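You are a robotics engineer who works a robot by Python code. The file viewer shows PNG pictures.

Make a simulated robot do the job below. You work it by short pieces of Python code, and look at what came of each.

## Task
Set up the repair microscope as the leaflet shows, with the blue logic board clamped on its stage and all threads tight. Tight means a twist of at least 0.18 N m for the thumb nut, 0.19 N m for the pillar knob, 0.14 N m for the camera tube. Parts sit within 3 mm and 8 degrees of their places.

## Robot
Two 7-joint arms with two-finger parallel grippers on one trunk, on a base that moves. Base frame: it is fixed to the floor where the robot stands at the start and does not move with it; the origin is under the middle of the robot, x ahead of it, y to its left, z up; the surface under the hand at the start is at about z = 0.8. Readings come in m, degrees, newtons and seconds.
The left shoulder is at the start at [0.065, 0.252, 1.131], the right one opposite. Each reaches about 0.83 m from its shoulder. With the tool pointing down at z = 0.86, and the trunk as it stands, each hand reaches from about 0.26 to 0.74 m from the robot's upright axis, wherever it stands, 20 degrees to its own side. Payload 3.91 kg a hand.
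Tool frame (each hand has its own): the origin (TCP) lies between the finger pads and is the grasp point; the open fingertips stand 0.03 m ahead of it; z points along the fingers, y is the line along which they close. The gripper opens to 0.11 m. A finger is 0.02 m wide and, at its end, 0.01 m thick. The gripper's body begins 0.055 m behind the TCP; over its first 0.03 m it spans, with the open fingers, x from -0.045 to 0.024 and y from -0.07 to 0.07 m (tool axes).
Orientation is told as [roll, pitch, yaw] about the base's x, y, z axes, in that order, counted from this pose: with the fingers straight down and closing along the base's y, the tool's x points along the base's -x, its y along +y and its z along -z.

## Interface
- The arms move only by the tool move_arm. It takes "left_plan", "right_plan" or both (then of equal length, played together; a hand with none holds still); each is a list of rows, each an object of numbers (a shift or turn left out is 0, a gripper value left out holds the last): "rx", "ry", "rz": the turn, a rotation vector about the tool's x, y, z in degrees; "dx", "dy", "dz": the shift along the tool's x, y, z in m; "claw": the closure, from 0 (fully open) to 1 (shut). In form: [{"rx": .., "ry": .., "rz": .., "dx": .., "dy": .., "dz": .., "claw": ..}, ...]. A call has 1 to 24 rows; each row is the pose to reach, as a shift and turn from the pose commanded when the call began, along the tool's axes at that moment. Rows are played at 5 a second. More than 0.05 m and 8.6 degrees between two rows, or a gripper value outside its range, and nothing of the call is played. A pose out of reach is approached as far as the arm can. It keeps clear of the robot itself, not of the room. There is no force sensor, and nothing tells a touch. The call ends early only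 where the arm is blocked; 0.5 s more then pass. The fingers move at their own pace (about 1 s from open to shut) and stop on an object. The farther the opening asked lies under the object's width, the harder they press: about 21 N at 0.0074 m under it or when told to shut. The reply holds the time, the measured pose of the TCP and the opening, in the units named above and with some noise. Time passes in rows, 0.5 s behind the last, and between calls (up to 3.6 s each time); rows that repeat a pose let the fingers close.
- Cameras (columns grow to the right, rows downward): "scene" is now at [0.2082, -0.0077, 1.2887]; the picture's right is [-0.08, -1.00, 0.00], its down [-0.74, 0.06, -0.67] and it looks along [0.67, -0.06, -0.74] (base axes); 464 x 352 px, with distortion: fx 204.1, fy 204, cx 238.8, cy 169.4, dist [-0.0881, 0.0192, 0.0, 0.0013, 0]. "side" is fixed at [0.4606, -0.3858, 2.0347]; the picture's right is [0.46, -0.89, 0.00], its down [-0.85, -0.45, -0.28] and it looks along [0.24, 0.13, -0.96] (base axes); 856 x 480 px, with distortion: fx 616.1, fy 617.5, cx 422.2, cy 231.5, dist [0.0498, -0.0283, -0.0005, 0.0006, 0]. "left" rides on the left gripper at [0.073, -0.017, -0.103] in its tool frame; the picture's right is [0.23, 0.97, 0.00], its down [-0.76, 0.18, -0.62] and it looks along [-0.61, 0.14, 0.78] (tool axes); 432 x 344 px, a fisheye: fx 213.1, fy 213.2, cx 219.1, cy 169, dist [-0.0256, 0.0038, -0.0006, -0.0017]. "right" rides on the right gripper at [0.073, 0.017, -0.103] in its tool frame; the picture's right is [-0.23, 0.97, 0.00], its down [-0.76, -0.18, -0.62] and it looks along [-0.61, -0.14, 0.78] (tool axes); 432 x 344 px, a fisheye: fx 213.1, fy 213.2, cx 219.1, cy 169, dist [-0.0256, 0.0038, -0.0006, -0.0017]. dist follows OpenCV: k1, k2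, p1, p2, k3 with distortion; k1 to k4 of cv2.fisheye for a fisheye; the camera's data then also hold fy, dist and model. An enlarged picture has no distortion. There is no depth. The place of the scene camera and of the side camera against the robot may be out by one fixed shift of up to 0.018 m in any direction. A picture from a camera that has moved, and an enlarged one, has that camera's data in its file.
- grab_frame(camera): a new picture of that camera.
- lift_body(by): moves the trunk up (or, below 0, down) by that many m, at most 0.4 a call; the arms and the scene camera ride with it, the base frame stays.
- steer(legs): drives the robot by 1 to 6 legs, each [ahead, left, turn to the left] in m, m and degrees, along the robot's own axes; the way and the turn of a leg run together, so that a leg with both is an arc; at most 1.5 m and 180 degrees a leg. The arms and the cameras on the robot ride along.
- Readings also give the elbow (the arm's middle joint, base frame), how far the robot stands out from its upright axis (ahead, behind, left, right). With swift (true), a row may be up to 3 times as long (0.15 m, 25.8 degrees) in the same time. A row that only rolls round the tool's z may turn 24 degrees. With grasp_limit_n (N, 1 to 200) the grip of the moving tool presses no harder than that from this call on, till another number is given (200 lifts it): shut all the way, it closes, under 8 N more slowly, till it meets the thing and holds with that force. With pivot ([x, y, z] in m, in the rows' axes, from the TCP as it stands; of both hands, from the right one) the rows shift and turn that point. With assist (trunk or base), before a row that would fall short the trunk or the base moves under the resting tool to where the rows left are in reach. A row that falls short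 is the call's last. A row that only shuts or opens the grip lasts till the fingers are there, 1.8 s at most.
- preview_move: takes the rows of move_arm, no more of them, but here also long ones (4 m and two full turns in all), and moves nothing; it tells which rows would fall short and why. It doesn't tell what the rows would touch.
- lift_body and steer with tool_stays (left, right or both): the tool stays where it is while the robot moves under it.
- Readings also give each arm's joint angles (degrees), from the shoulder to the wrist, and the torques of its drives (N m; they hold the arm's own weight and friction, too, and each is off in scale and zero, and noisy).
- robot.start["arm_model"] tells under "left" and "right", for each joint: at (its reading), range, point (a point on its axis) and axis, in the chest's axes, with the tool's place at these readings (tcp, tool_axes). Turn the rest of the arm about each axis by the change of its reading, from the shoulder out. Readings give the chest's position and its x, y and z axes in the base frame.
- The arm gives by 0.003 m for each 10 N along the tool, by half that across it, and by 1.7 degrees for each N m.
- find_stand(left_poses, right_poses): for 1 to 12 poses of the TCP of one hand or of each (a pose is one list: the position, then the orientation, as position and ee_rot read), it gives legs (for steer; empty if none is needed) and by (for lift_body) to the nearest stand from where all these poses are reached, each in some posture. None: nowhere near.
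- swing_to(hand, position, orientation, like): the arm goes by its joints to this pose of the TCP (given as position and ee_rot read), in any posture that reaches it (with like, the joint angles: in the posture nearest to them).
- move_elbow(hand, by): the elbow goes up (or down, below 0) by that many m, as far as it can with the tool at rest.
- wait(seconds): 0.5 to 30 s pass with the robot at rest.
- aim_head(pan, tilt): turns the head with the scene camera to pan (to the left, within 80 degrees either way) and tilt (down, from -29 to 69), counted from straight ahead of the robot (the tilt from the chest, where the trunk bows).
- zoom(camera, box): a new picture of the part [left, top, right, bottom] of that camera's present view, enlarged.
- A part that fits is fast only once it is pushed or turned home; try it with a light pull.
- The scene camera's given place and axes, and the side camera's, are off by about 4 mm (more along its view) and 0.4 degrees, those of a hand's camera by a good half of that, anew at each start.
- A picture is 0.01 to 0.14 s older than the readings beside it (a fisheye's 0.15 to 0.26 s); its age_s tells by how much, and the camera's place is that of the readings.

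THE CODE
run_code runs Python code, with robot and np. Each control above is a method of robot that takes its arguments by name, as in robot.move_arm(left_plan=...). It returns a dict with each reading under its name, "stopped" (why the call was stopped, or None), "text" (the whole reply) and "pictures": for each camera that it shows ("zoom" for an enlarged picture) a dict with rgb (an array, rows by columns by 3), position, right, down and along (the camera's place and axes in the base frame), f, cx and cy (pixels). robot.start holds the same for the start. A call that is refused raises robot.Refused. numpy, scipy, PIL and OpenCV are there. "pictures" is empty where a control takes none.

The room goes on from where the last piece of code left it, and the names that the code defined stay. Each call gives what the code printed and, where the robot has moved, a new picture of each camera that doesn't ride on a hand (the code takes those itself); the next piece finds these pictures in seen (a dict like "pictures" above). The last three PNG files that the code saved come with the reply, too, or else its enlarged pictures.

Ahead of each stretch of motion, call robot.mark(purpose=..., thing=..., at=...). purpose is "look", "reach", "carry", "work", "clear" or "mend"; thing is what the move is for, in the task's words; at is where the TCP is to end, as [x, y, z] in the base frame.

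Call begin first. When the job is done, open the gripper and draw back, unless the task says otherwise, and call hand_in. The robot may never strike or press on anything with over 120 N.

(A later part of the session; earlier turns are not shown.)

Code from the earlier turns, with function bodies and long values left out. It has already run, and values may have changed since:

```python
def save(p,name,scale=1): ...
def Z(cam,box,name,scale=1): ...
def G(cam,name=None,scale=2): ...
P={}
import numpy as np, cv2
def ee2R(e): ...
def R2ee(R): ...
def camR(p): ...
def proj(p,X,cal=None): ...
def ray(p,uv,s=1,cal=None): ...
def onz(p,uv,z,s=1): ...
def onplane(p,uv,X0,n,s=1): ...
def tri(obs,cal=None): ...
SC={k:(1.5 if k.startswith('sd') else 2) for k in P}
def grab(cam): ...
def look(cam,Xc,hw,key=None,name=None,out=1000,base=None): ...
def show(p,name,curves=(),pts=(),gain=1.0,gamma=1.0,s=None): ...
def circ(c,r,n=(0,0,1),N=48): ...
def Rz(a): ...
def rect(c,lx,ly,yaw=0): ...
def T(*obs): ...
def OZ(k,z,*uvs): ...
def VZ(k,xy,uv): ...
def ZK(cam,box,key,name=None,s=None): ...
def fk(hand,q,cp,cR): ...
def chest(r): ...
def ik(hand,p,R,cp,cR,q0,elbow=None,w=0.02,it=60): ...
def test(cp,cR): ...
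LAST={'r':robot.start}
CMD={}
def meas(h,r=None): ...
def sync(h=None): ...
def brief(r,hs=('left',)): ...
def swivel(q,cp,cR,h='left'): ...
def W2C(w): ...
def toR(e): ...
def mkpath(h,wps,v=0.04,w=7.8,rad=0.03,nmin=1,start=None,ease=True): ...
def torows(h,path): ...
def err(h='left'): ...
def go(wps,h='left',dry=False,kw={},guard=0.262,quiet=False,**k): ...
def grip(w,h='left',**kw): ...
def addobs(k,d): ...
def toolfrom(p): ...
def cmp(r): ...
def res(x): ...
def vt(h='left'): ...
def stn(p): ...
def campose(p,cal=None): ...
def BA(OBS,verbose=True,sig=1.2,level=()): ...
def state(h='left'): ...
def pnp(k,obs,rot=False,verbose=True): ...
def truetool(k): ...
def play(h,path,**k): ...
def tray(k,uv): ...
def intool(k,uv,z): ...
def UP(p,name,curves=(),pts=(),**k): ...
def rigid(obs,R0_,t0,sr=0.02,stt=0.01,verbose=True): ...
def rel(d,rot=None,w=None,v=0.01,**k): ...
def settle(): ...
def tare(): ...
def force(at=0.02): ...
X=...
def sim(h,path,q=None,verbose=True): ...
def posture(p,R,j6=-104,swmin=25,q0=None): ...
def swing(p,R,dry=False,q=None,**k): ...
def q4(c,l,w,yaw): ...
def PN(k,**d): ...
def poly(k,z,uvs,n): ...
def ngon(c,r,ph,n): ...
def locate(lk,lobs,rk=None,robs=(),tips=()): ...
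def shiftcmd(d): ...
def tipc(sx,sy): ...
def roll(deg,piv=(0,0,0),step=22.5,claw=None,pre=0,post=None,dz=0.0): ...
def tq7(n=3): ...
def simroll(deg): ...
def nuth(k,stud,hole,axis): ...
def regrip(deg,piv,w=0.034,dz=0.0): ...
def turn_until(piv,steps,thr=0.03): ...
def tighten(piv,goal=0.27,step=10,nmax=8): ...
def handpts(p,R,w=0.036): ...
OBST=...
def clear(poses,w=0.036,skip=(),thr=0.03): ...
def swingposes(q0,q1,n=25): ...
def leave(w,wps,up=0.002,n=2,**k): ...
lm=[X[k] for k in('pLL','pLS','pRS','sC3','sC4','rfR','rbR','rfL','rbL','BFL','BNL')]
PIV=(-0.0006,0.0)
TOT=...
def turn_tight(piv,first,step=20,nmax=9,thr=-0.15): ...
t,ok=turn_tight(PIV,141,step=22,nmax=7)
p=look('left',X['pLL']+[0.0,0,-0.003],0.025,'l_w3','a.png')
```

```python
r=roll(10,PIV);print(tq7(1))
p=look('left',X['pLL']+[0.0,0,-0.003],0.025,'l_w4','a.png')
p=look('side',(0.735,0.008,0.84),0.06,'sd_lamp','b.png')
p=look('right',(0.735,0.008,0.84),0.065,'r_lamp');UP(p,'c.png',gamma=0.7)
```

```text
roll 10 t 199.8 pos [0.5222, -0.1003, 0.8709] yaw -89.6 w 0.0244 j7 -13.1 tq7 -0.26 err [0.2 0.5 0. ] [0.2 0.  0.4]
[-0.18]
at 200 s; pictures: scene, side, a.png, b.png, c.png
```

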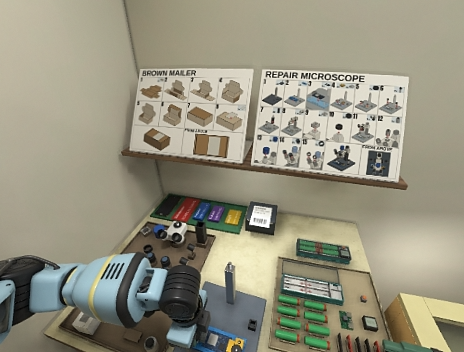

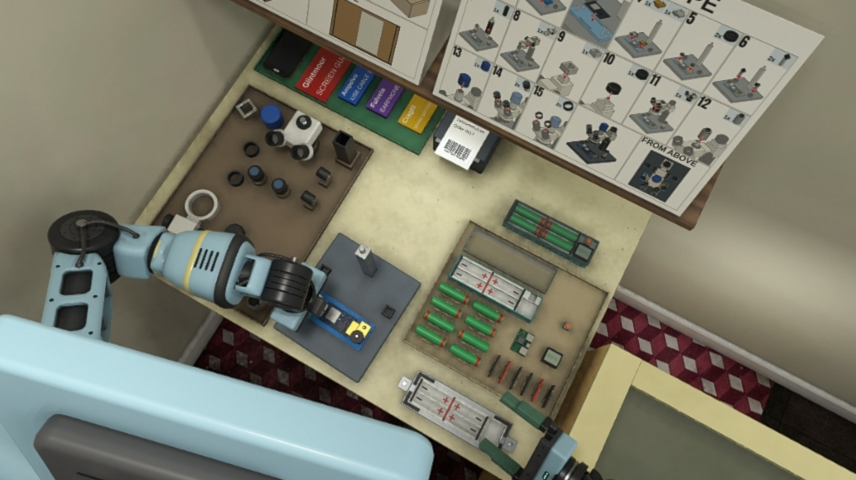

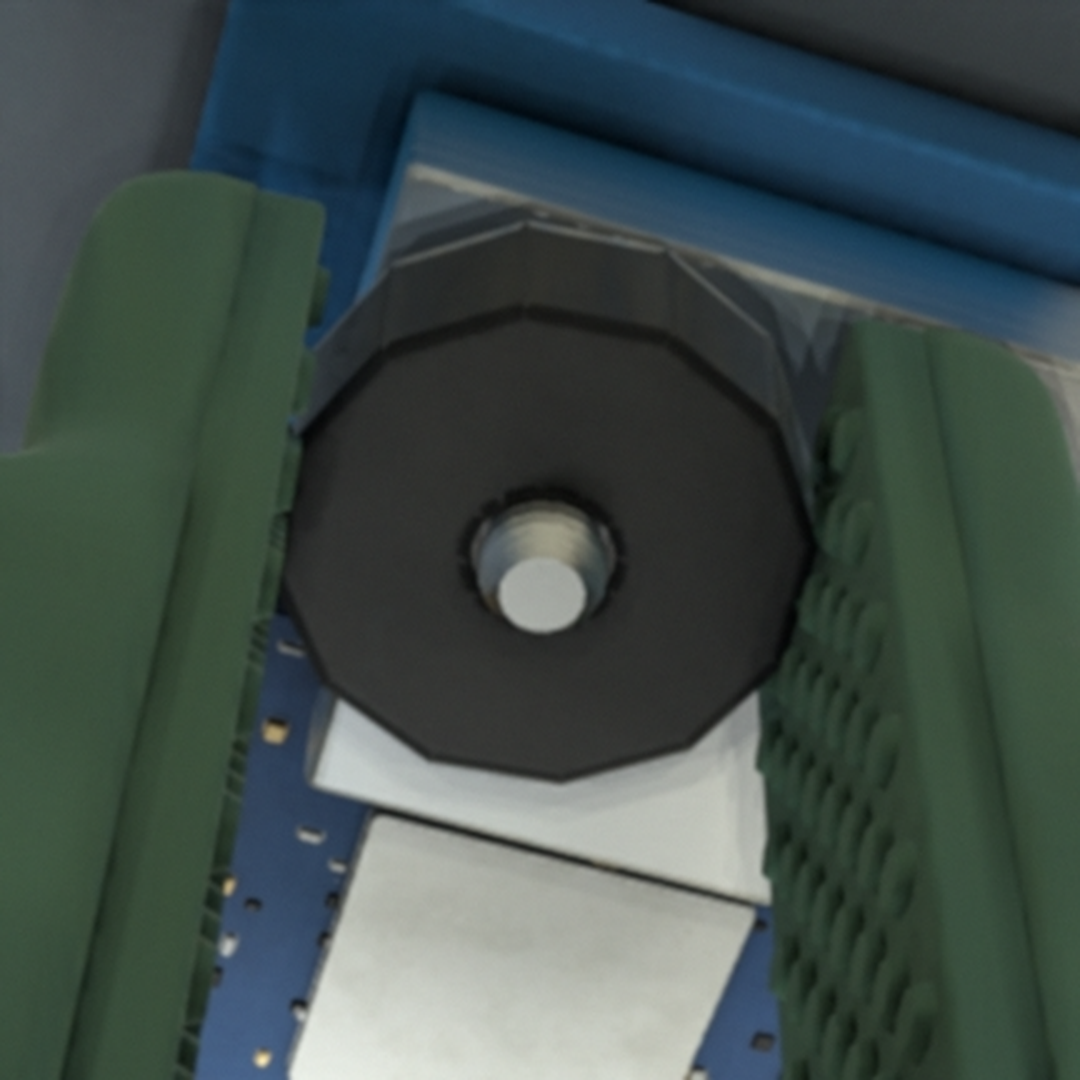

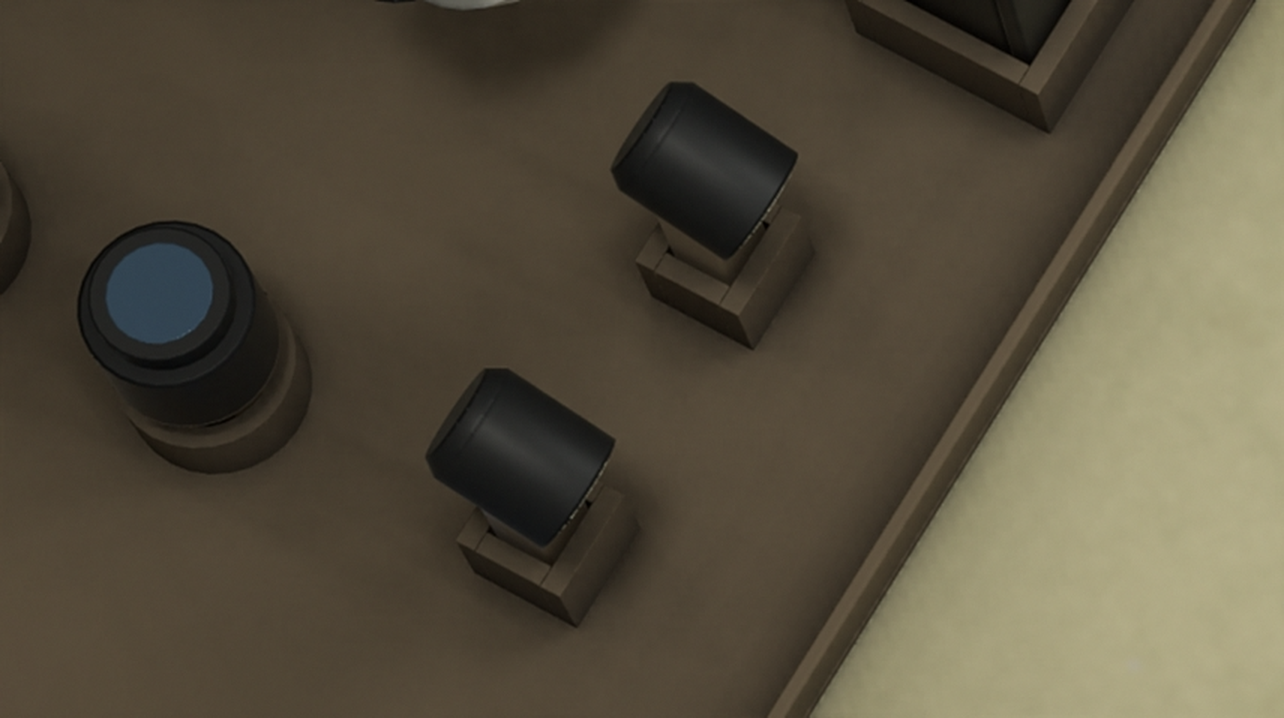

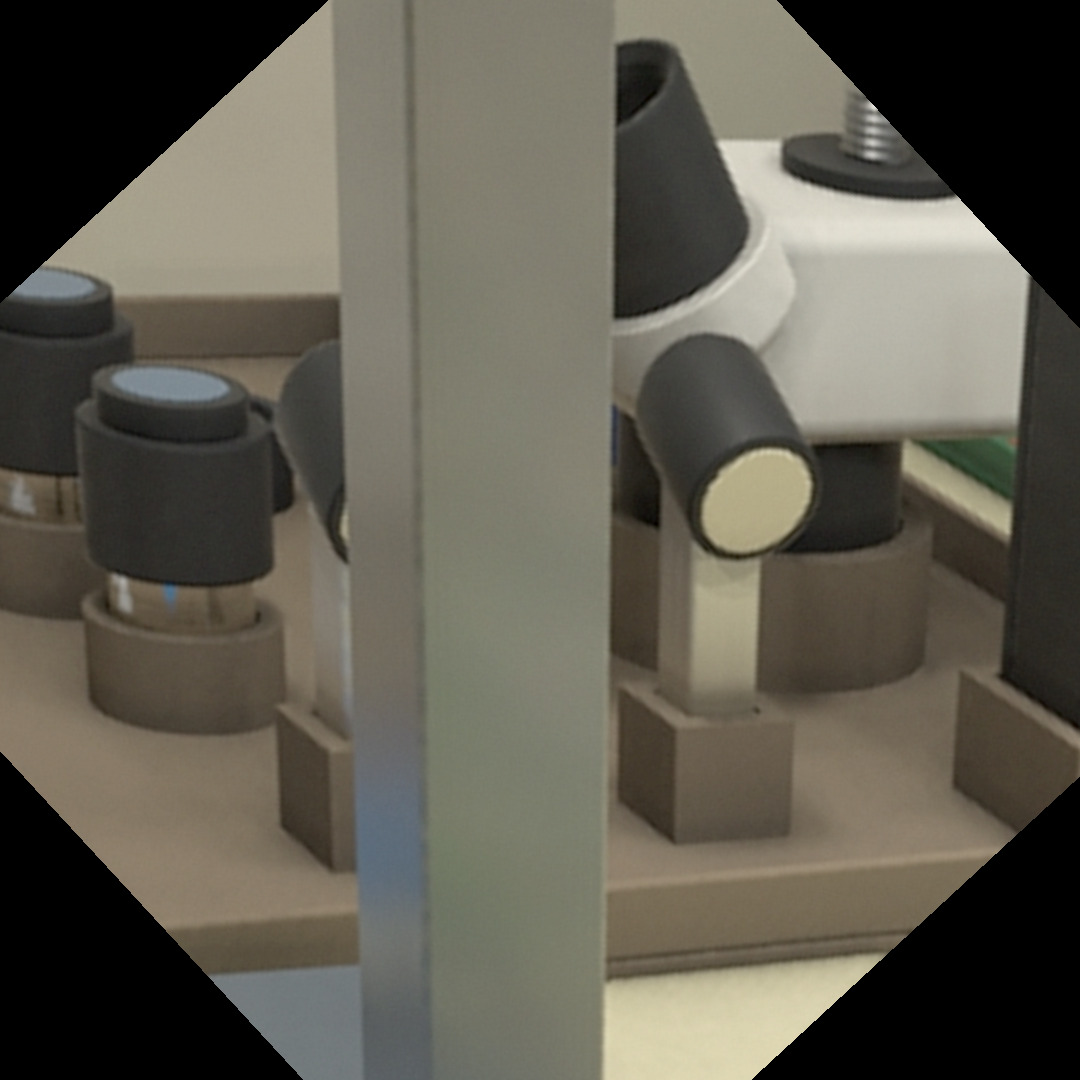

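```python
p=robot.zoom(camera='side',box=[700,30,825,110])['pictures']['zoom'];p['cam']='side';show(p,'a.png',s=1.3)
p=robot.zoom(camera='side',box=[560,110,725,215])['pictures']['zoom'];p['cam']='side';show(p,'b.png',s=1.5)
p=look('side',(0.59,-0.165,0.83),0.065,'sd_sock');show(p,'c.png',gamma=0.6)
```

```text
at 200 s; pictures: a.png, b.png, c.png
```

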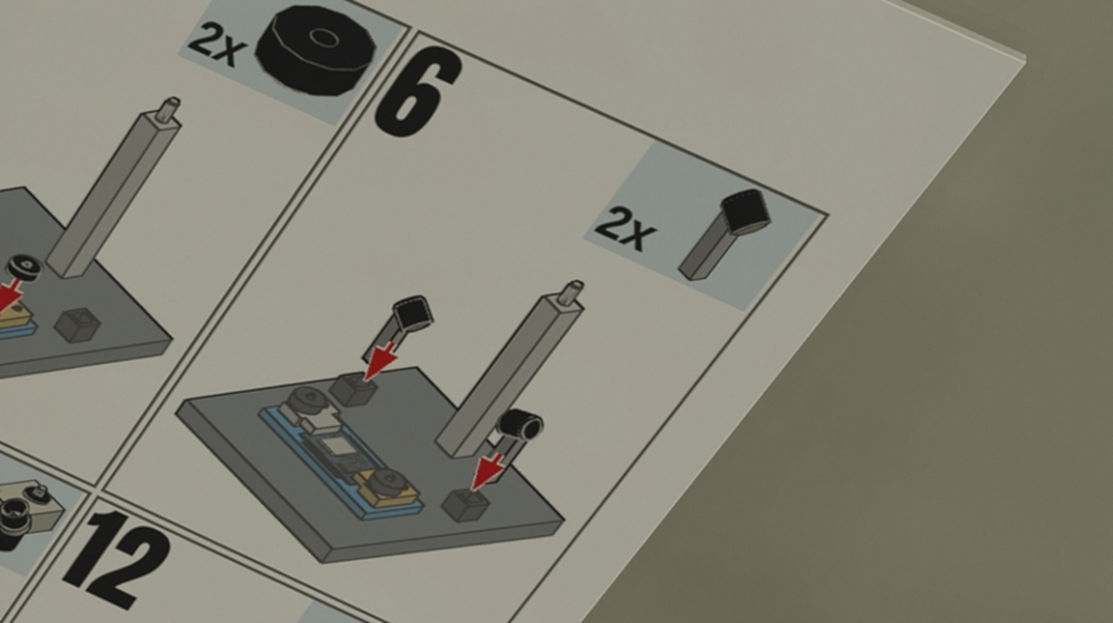

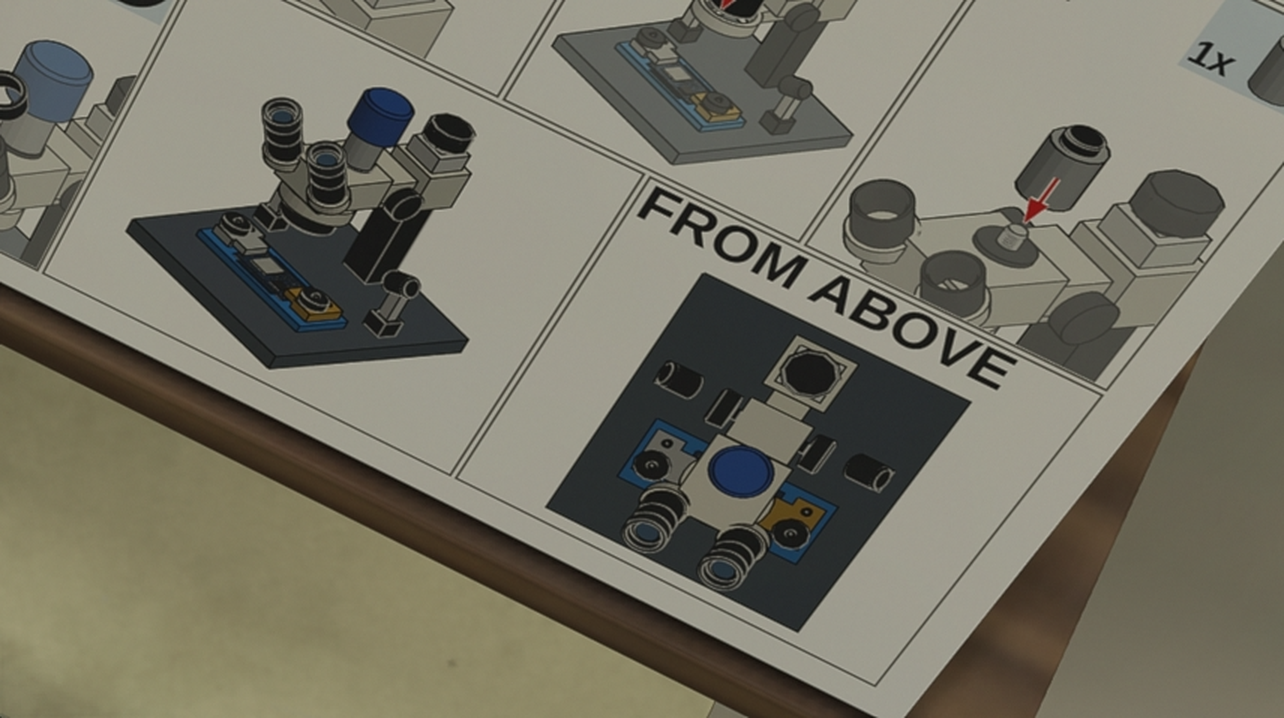

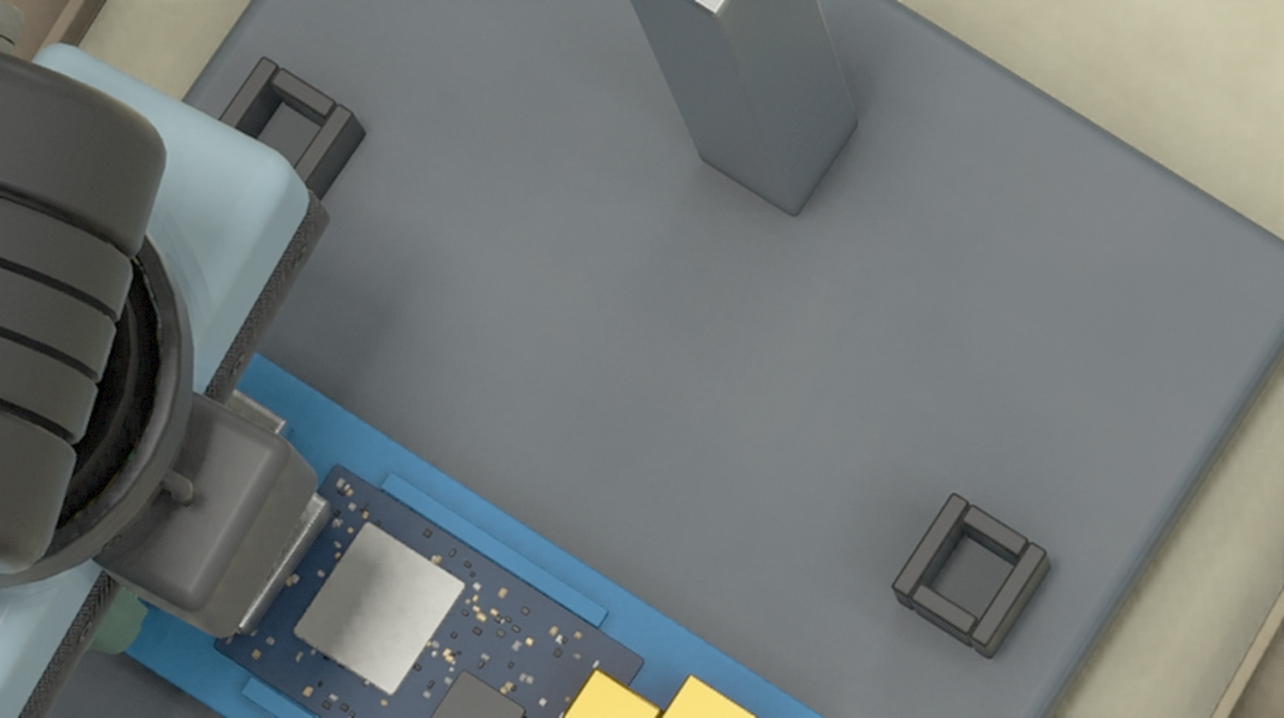

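```python
p=look('right',(0.565,-0.232,0.83),0.04,'r_sR');show(p,'a.png',pts=lm,gamma=0.6)
p=look('right',(0.575,-0.09,0.83),0.04,'r_sL');show(p,'b.png',pts=lm,gamma=0.6)
show(P['r_lamp'],'c.png',gamma=0.6)
for z in(0.83,0.833,0.836):
    c=OZ('sd_sock',z,(953,492),(1046,551),(985,647),(892,586),(264,57),(353,113));print(c.round(4),c[:4].mean(0))
print(OZ('sd_sock',0.818,(991,659),(1051,567),(897,601),(366,133),(700,157),(795,215),(858,123)))
```

```text
[[ 0.5958 -0.2267  0.83  ]
 [ 0.5941 -0.2468  0.83  ]
 [ 0.5737 -0.2453  0.83  ]
 [ 0.5756 -0.2251  0.83  ]
 [ 0.6077 -0.0749  0.83  ]
 [ 0.6062 -0.0948  0.83  ]] [ 0.5848 -0.236   0.83  ]
[[ 0.5954 -0.2271  0.833 ]
 [ 0.5938 -0.2471  0.833 ]
 [ 0.5734 -0.2456  0.833 ]
 [ 0.5753 -0.2255  0.833 ]
 [ 0.6073 -0.0757  0.833 ]
 [ 0.6058 -0.0955  0.833 ]] [ 0.5845 -0.2363  0.833 ]
[[ 0.5951 -0.2275  0.836 ]
 [ 0.5934 -0.2475  0.836 ]
 [ 0.5731 -0.246   0.836 ]
 [ 0.575  -0.2259  0.836 ]
 [ 0.607  -0.0764  0.836 ]
 [ 0.6054 -0.0962  0.836 ]] [ 0.5841 -0.2367  0.836 ]
[[ 0.5735 -0.246   0.818 ]
 [ 0.5934 -0.2477  0.818 ]
 [ 0.5748 -0.2257  0.818 ]
 [ 0.6055 -0.096   0.818 ]
 [ 0.6304 -0.1534  0.818 ]
 [ 0.629  -0.1744  0.818 ]
 [ 0.6498 -0.1763  0.818 ]]
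at 200 s; pictures: a.png, b.png, c.png
```

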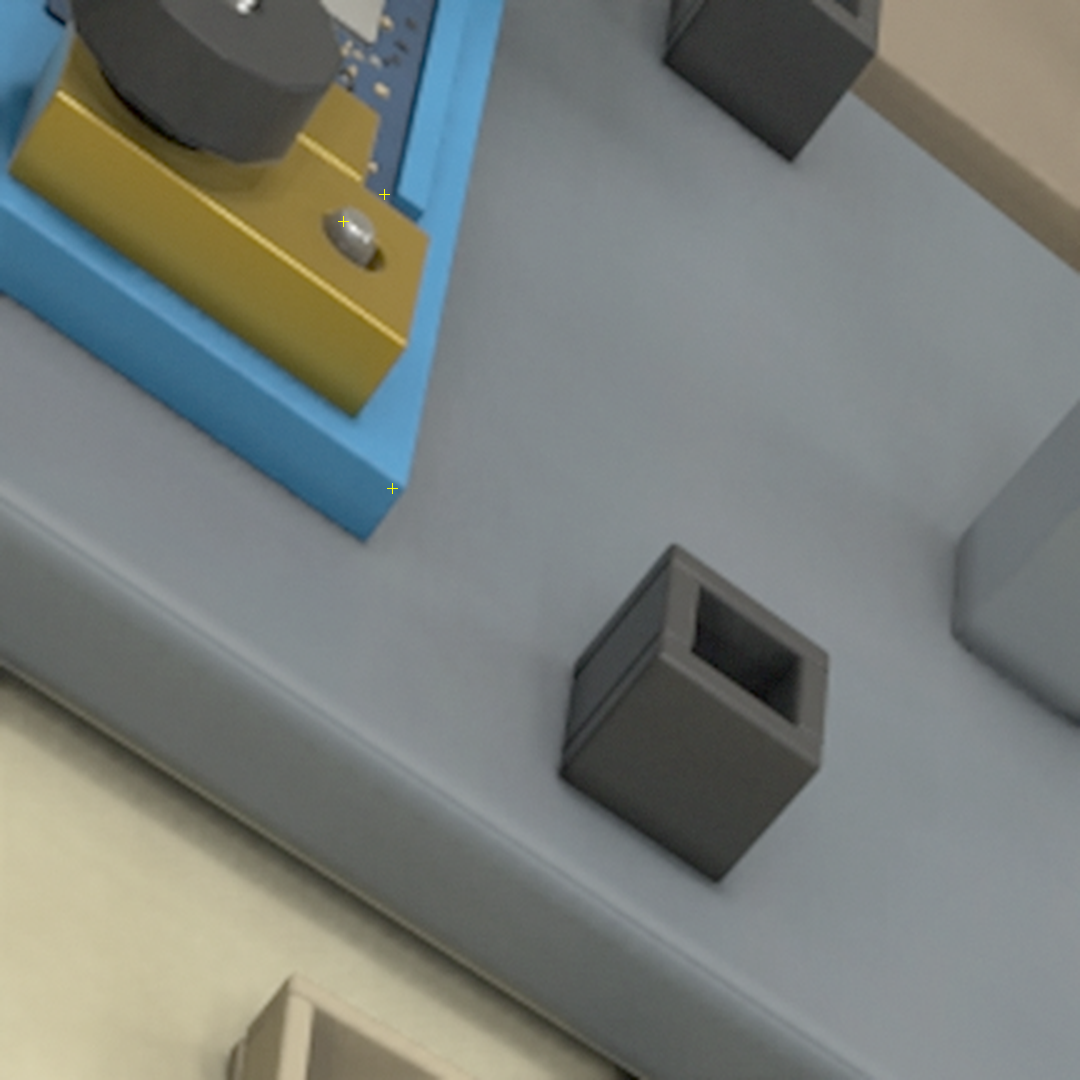

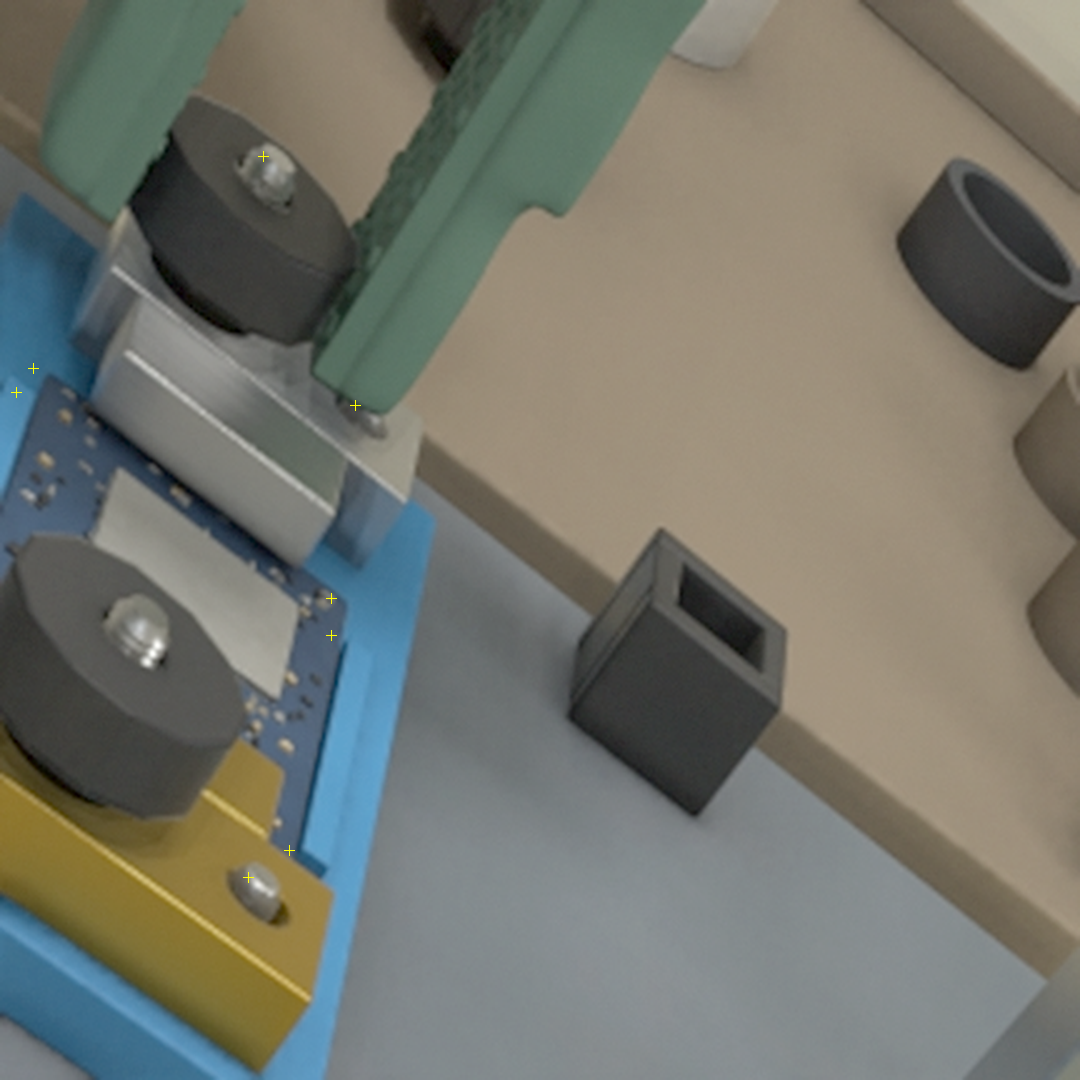

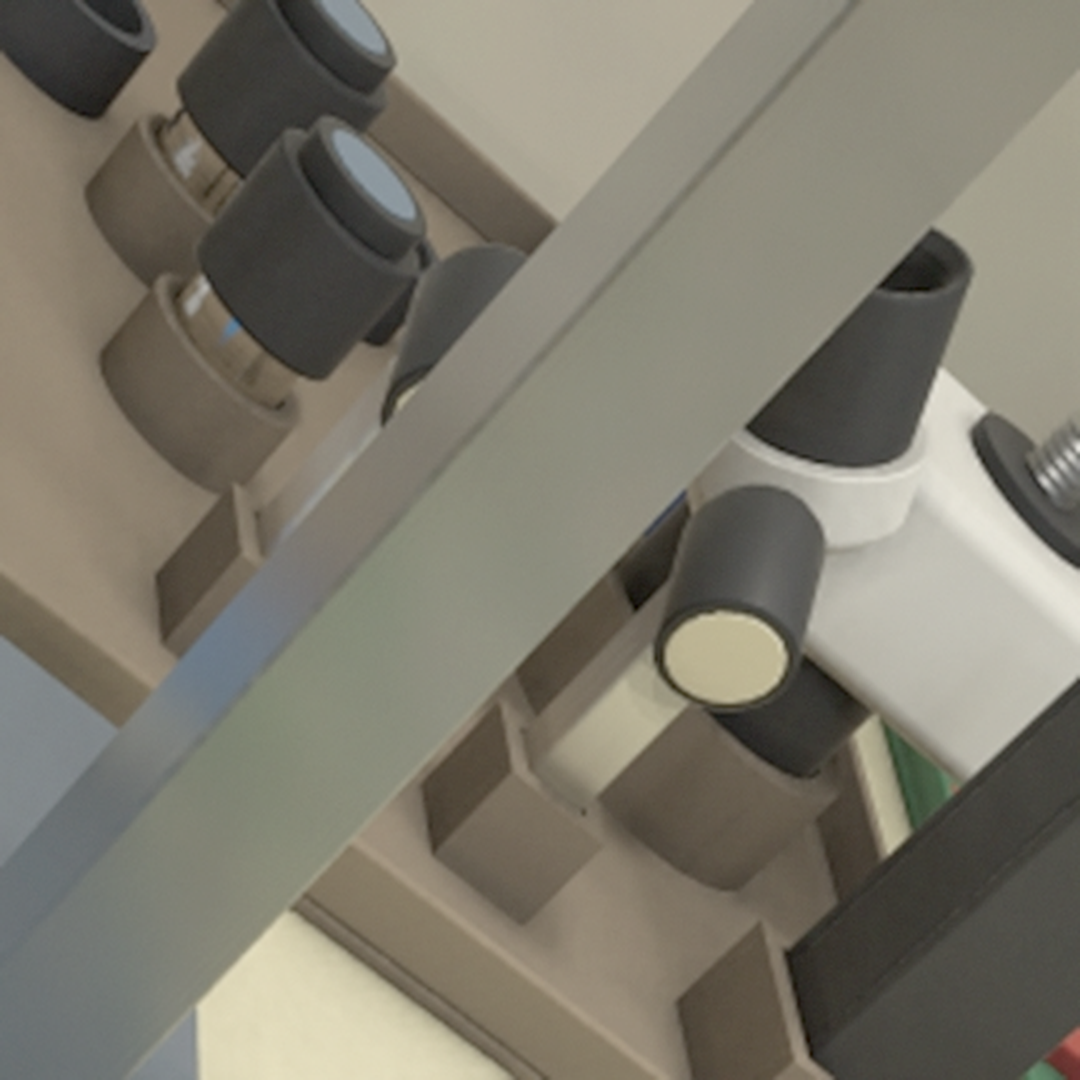

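```python
PN('r_sR',sC4=(408,487),pRS=(357,220),rbR=(397,198))
PN('r_sL',pLL=(275,158),pRS=(262,876),pRL=(148,613),rbR=(302,853),rbL=(345,640))
a=[T(('r_sR',660,657),('sd_sock',985,647)),T(('r_sR',675,543),('sd_sock',892,586)),T(('r_sR',829,657),('sd_sock',953,492)),T(('r_sR',820,768),('sd_sock',1046,551))]
print(np.mean(a,0))
b=[T(('r_sL',787,633),('sd_sock',264,57)),T(('r_sL',780,709),('sd_sock',353,113))]
print('inner',OZ('r_sR',np.mean(a,0)[2],(692,650),(698,583),(803,662),(797,724)).round(4))
print('L',OZ('r_sL',np.mean(a,0)[2],(652,605),(662,527),(787,633),(780,709)).round(4))
print('stand bottoms',OZ('sd_lamp',0.801,(578,626),(640,525),(470,568),(754,348),(815,252),(651,295)).round(4))
for z in(0.816,0.818):print(z,OZ('sd_lamp',z,(560,594),(625,495),(457,541),(737,315),(800,215),(636,261)).round(4))
print('r',OZ('r_lamp',0.801,(434,852),(523,922),(422,787),(165,642),(155,575)).round(4))
```

```text
pnp r_sR [-1.23 -0.93 -0.59] [0.03 0.01 0.02] res [-1.4  0.7  0.6  1.9  0.7 -2.7]
pnp r_sL [-0.98 -0.22 -0.75] [0.03 0.02 0.02] res [ 1.   0.9 -0.3  2.8  0.4 -0.8 -0.  -0.9 -1.2 -2.2]
[ 0.5734 -0.246   0.8353] [0.24 0.24]
[ 0.5751 -0.2259  0.8355] [0.13 0.13]
[ 0.5952 -0.2274  0.8352] [0.08 0.08]
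[ 0.5935 -0.2474  0.8353] [0.02 0.02]
[ 0.5843 -0.2367  0.8353]
[ 0.6072 -0.0764  0.8356] [0.19 0.19]
[ 0.6056 -0.0961  0.8353] [0.13 0.13]
inner [[ 0.5775 -0.2416  0.8353]
 [ 0.5783 -0.2298  0.8353]
 [ 0.5917 -0.2315  0.8353]
 [ 0.5907 -0.2426  0.8353]]
L [[ 0.586  -0.0944  0.8353]
 [ 0.5878 -0.0733  0.8353]
 [ 0.6076 -0.0758  0.8353]
 [ 0.6058 -0.0962  0.8353]]
stand bottoms [[0.6978 0.0058 0.801 ]
 [0.7185 0.0056 0.801 ]
 [0.6982 0.0276 0.801 ]
 [0.7557 0.0045 0.801 ]
 [0.776  0.0039 0.801 ]
 [0.7559 0.0253 0.801 ]]
0.816 [[0.6983 0.0067 0.816 ]
 [0.7188 0.0059 0.816 ]
 [0.6983 0.027  0.816 ]
 [0.7559 0.0054 0.816 ]
 [0.7768 0.0049 0.816 ]
 [0.7564 0.0257 0.816 ]]
0.818 [[0.6979 0.006  0.818 ]
 [0.7183 0.0052 0.818 ]
 [0.6979 0.0264 0.818 ]
 [0.7554 0.0047 0.818 ]
 [0.7763 0.0043 0.818 ]
 [0.7559 0.0251 0.818 ]]
r [[0.7585 0.008  0.801 ]
 [0.7788 0.0073 0.801 ]
 [0.7585 0.0264 0.801 ]
 [0.7004 0.0095 0.801 ]
 [0.7001 0.0283 0.801 ]]
at 200 s; pictures: none, as the robot has not moved
```

```python
BY=-4.57
X['skR']=np.array([0.5843,-0.2367,0.8353]);X['skL']=np.array([0.5964,-0.0854,0.8353])
X['ls1']=np.array([0.7082,0.0158,0.8183]);X['ls2']=np.array([0.7661,0.0145,0.8183])
def sq(c,s,yaw): return rect(c,s,s,yaw)
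c2=sq(X['ls2'],0.0204,-1.2);c1=sq(X['ls1'],0.0204,-1.2);dn=np.array([0,0,0.0173])
# order: back-left, back-right, front-right, front-left
pnp('r_lamp',[(c2[2]-dn,(434,852)),(c2[1]-dn,(523,922)),(c2[3]-dn,(422,787)),(c2[2],(512,769)),(c2[3],(498,702)),(c2[1],(603,845)),(c1[2]-dn,(165,642)),(c1[3]-dn,(155,575)),(c1[3],(233,485))])
Cf=onplane(P['r_lamp'],(727,657),X['ls2'],[1,0,0],SC['r_lamp']);print(Cf,Cf-X['ls2'])
def lampcurves(b,yaw,t=30,r=0.0102,L=0.026,cf=None,post=0.0115):
    R=Rz(yaw);ax=R@np.array([0,np.cos(np.radians(t)),np.sin(np.radians(t))]);f=b+R@cf
    cs=[circ(f,r,ax),circ(f+ax*L,r,ax)]+[sq(b+[0,0,h],post,yaw) for h in(0,0.0173)]
    return cs+[np.array([v,v+[0,0,0.045]]) for v in sq(b,post,yaw)[:4]]
LCF=np.array([0,(Cf-X['ls2'])[1],Cf[2]-0.801])
cs=lampcurves(X['ls2']-dn,-1.2,cf=LCF)+lampcurves(X['ls1']-dn,-1.2,cf=LCF)+[c1,c2]
show(P['r_lamp'],'a.png',cs,gamma=0.6);show(P['sd_lamp'],'b.png',cs,gamma=0.6)
```

```text
pnp r_lamp [-1.17 -0.95 -0.85] [0.01 0.   0.02] res [-0.9  1.9 -0.2  1.6 -0.5 -3.9  0.5  2.3  1.4 -1.3 -0.3 -1.5 -1.4  2.2  1.6 -0.8 -0.3 -0.6]
[ 0.7661 -0.0001  0.852 ] [ 0.     -0.0146  0.0337]
at 200 s; pictures: a.png, b.png
```

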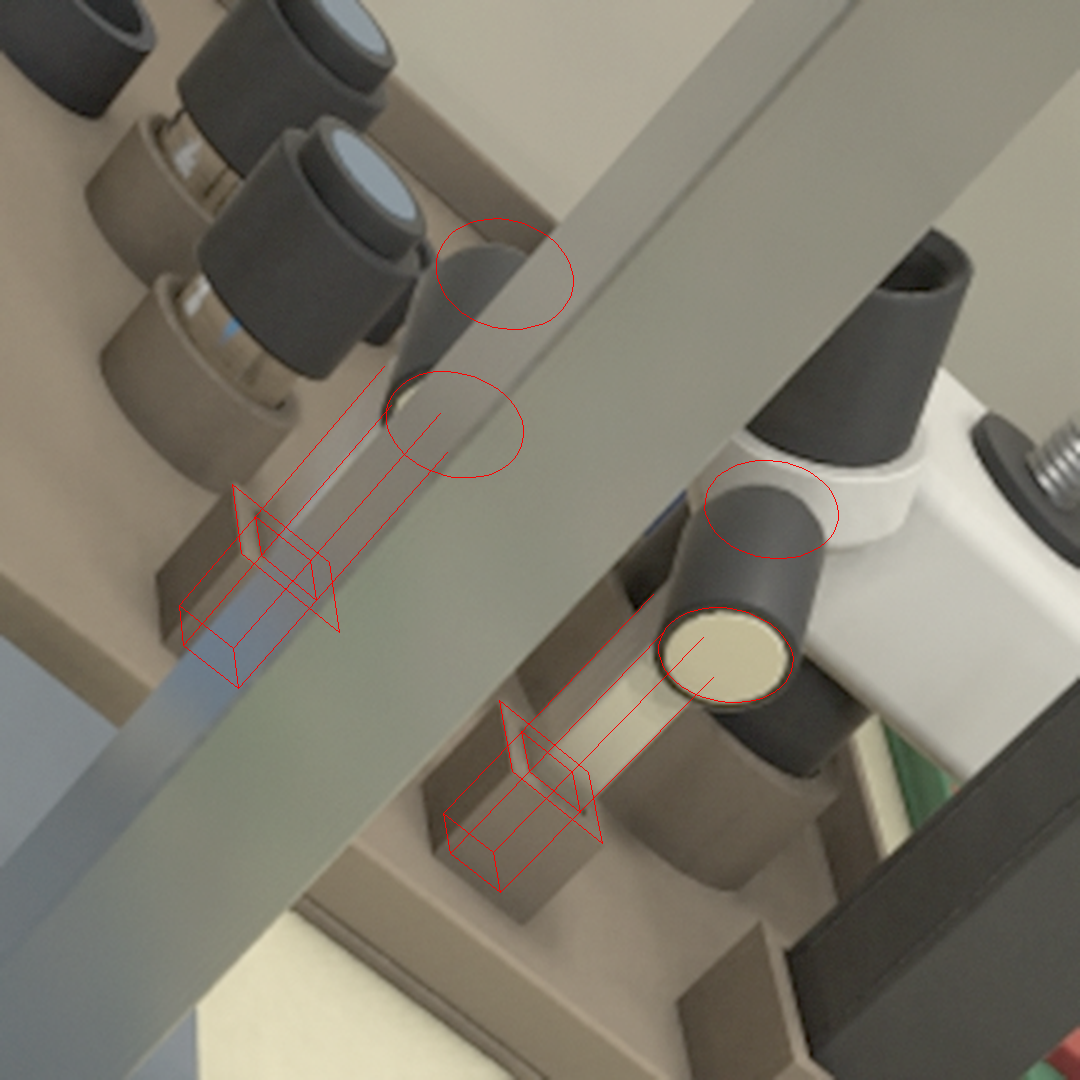

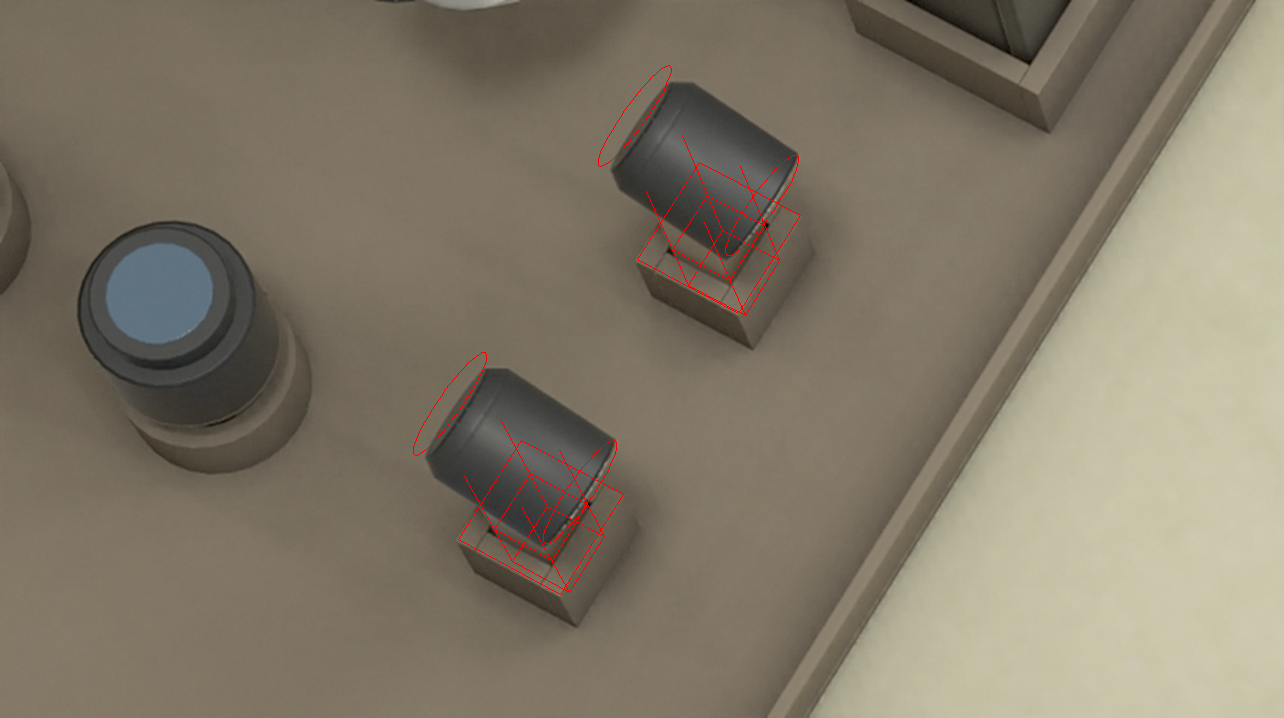

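```python
OBST['pLL']=((0.5219,-0.1013),0.013,0.852)
OBST['lamp1']=((0.708,0.012),0.014,0.873);OBST['lamp2']=((0.766,0.0105),0.014,0.873)
g1=X['ls1']+[0,-0.003,0];g1[2]=0.870
p0,R=CMD['left']
path=leave(0.036,[(p0+[0,0,0.025],None),((0.58,-0.04,0.915),[0,0,-91]),(g1+[0,0,0.045],[0,0,-91.2]),(g1+[0,0,0.038],None,None,0.01)])
sim('left',path);clear(path)
robot.mark(purpose='reach',thing='lamp (left)',at=[float(v) for v in g1])
play('left',path);settle();state()
def lampc(b,yaw): return lampcurves(b,yaw,t=27,r=0.0105,L=0.0235,cf=LCF)
p=look('left',X['ls1']+[0.01,0,0.02],0.05,'l_x');show(p,'a.png',lampc(X['ls1']-dn,-1.2)+[c1,c2],gamma=0.6)
```

```text
sim left rows 10 err 0.0000 elbow ymax 0.218 zmin 1.093 end [0.458 0.189 1.139] q [ 73.  46. -75.  88.  71. -84. -51.] j6 -89..-84 j7 -51..-13 j2min 46
clearance {'pLL': (0.0072, 0), 'lamp1': (0.0078, 9), 'lamp2': (0.0179, 9)}
left t 202.7 pos [0.7092, 0.0121, 0.9074] rot [-0.4, 0.1, -91.4] w 0.0362 
  q [72.9, 45.2, -75.1, 86.9, 71.4, -84.4, -51.3] tq [13.64, 3.25, 8.2, 2.08, 0.2, 0.13, 0.16] elb [0.4614, 0.1851, 1.1385]
  err mm [ 1.  -0.7 -0.6] deg [ 0.11  0.4  -0.2 ]
cam-cmd [ 1.1 -1.1 -1.7] [ 0.14  0.33 -0.13] read-cmd [ 1.1 -0.9 -0.4]
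at 203 s; pictures: scene, side, a.png
```

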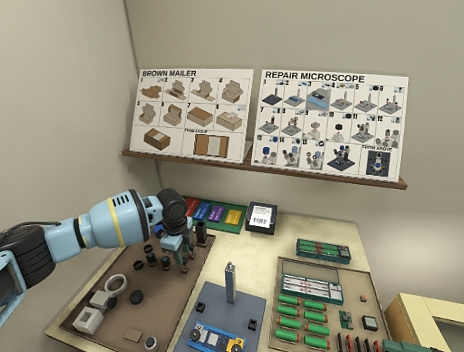

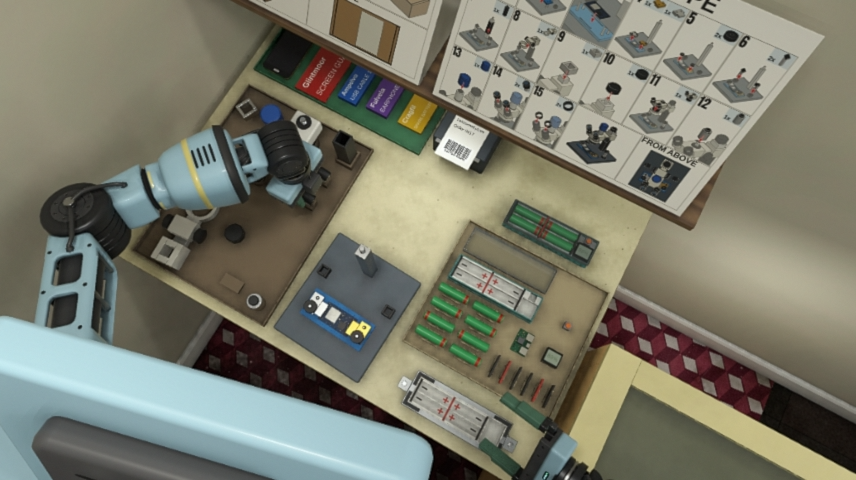

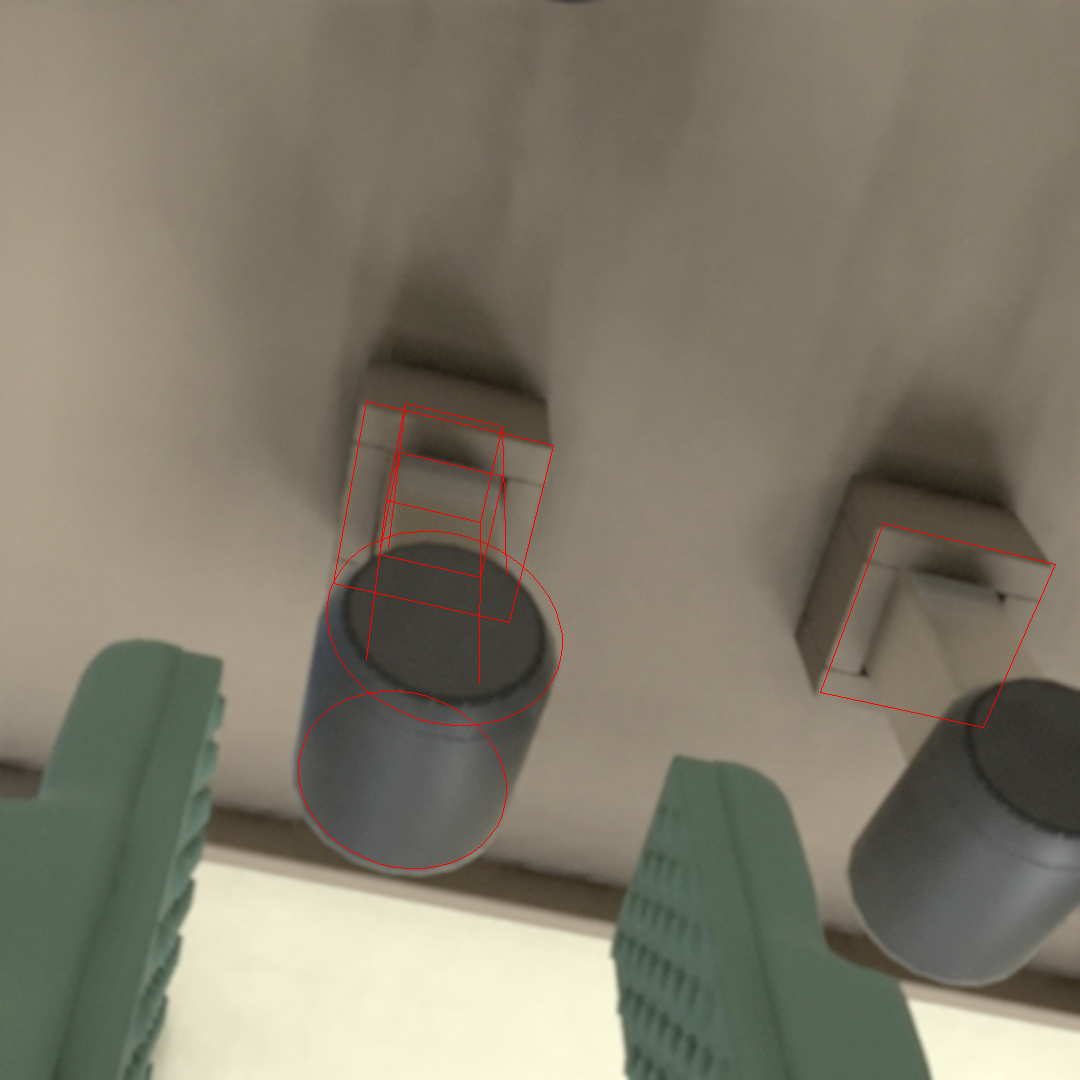

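```python
d=locate('l_x',[(c1[3],(365,402)),(c1[0],(552,445)),(c2[3],(882,522)),(c2[0],(1055,564)),(c2[2],(817,693))])
shiftcmd(d)
go([(g1+[0,0,0.02],[0,0,-91.2],None,0.012),(g1,None,None,0.012)])
tare();grip(0.0);force();settle()
p=look('left',X['ls1']+[0.0,0,0.02],0.035,'l_y');show(p,'a.png',lampc(X['ls1']-dn,-1.2)+[c1,c2],gamma=0.6)
```

```text
true tool [0.7095 0.0117 0.9063] minus cmd [ 1.32 -1.12 -1.7 ] adj [ 0.2  0.  -0. ] res [ 0.1  0.  -0.  -0.2 -0.5 -0.   0.1 -0.   0.9 -0.5  0.1  0.8 -0.6]
left t 204.5 pos [0.708, 0.0127, 0.8725] rot [-0.3, 0.1, -91.4] w 0.0362 
  q [69.8, 44.0, -75.9, 84.1, 69.3, -80.5, -52.3] tq [13.44, 3.14, 7.81, 1.79, 0.27, 0.21, 0.1] elb [0.4562, 0.1828, 1.1226]
  err mm [-0.2 -0.1  2.5] deg [ 0.11  0.3  -0.2 ]
left t 205.3 pos [0.7081, 0.0127, 0.8726] rot [-0.3, 0.1, -91.4] w 0.0206 
  q [69.8, 44.0, -75.9, 84.1, 69.3, -80.5, -52.2] tq [13.1, 3.69, 7.87, 2.08, 0.31, 0.19, 0.12] elb [0.4562, 0.1828, 1.1226]
  err mm [-0.1 -0.1  2.6] deg [ 0.11  0.3  -0.2 ]
  hand pushes with F [-1.2  0.3  0.4] M [-0.08 -0.18  0.02] dtq [-0.34  0.55  0.06  0.29  0.04 -0.02  0.02]
at 206 s; pictures: scene, side, a.png
```

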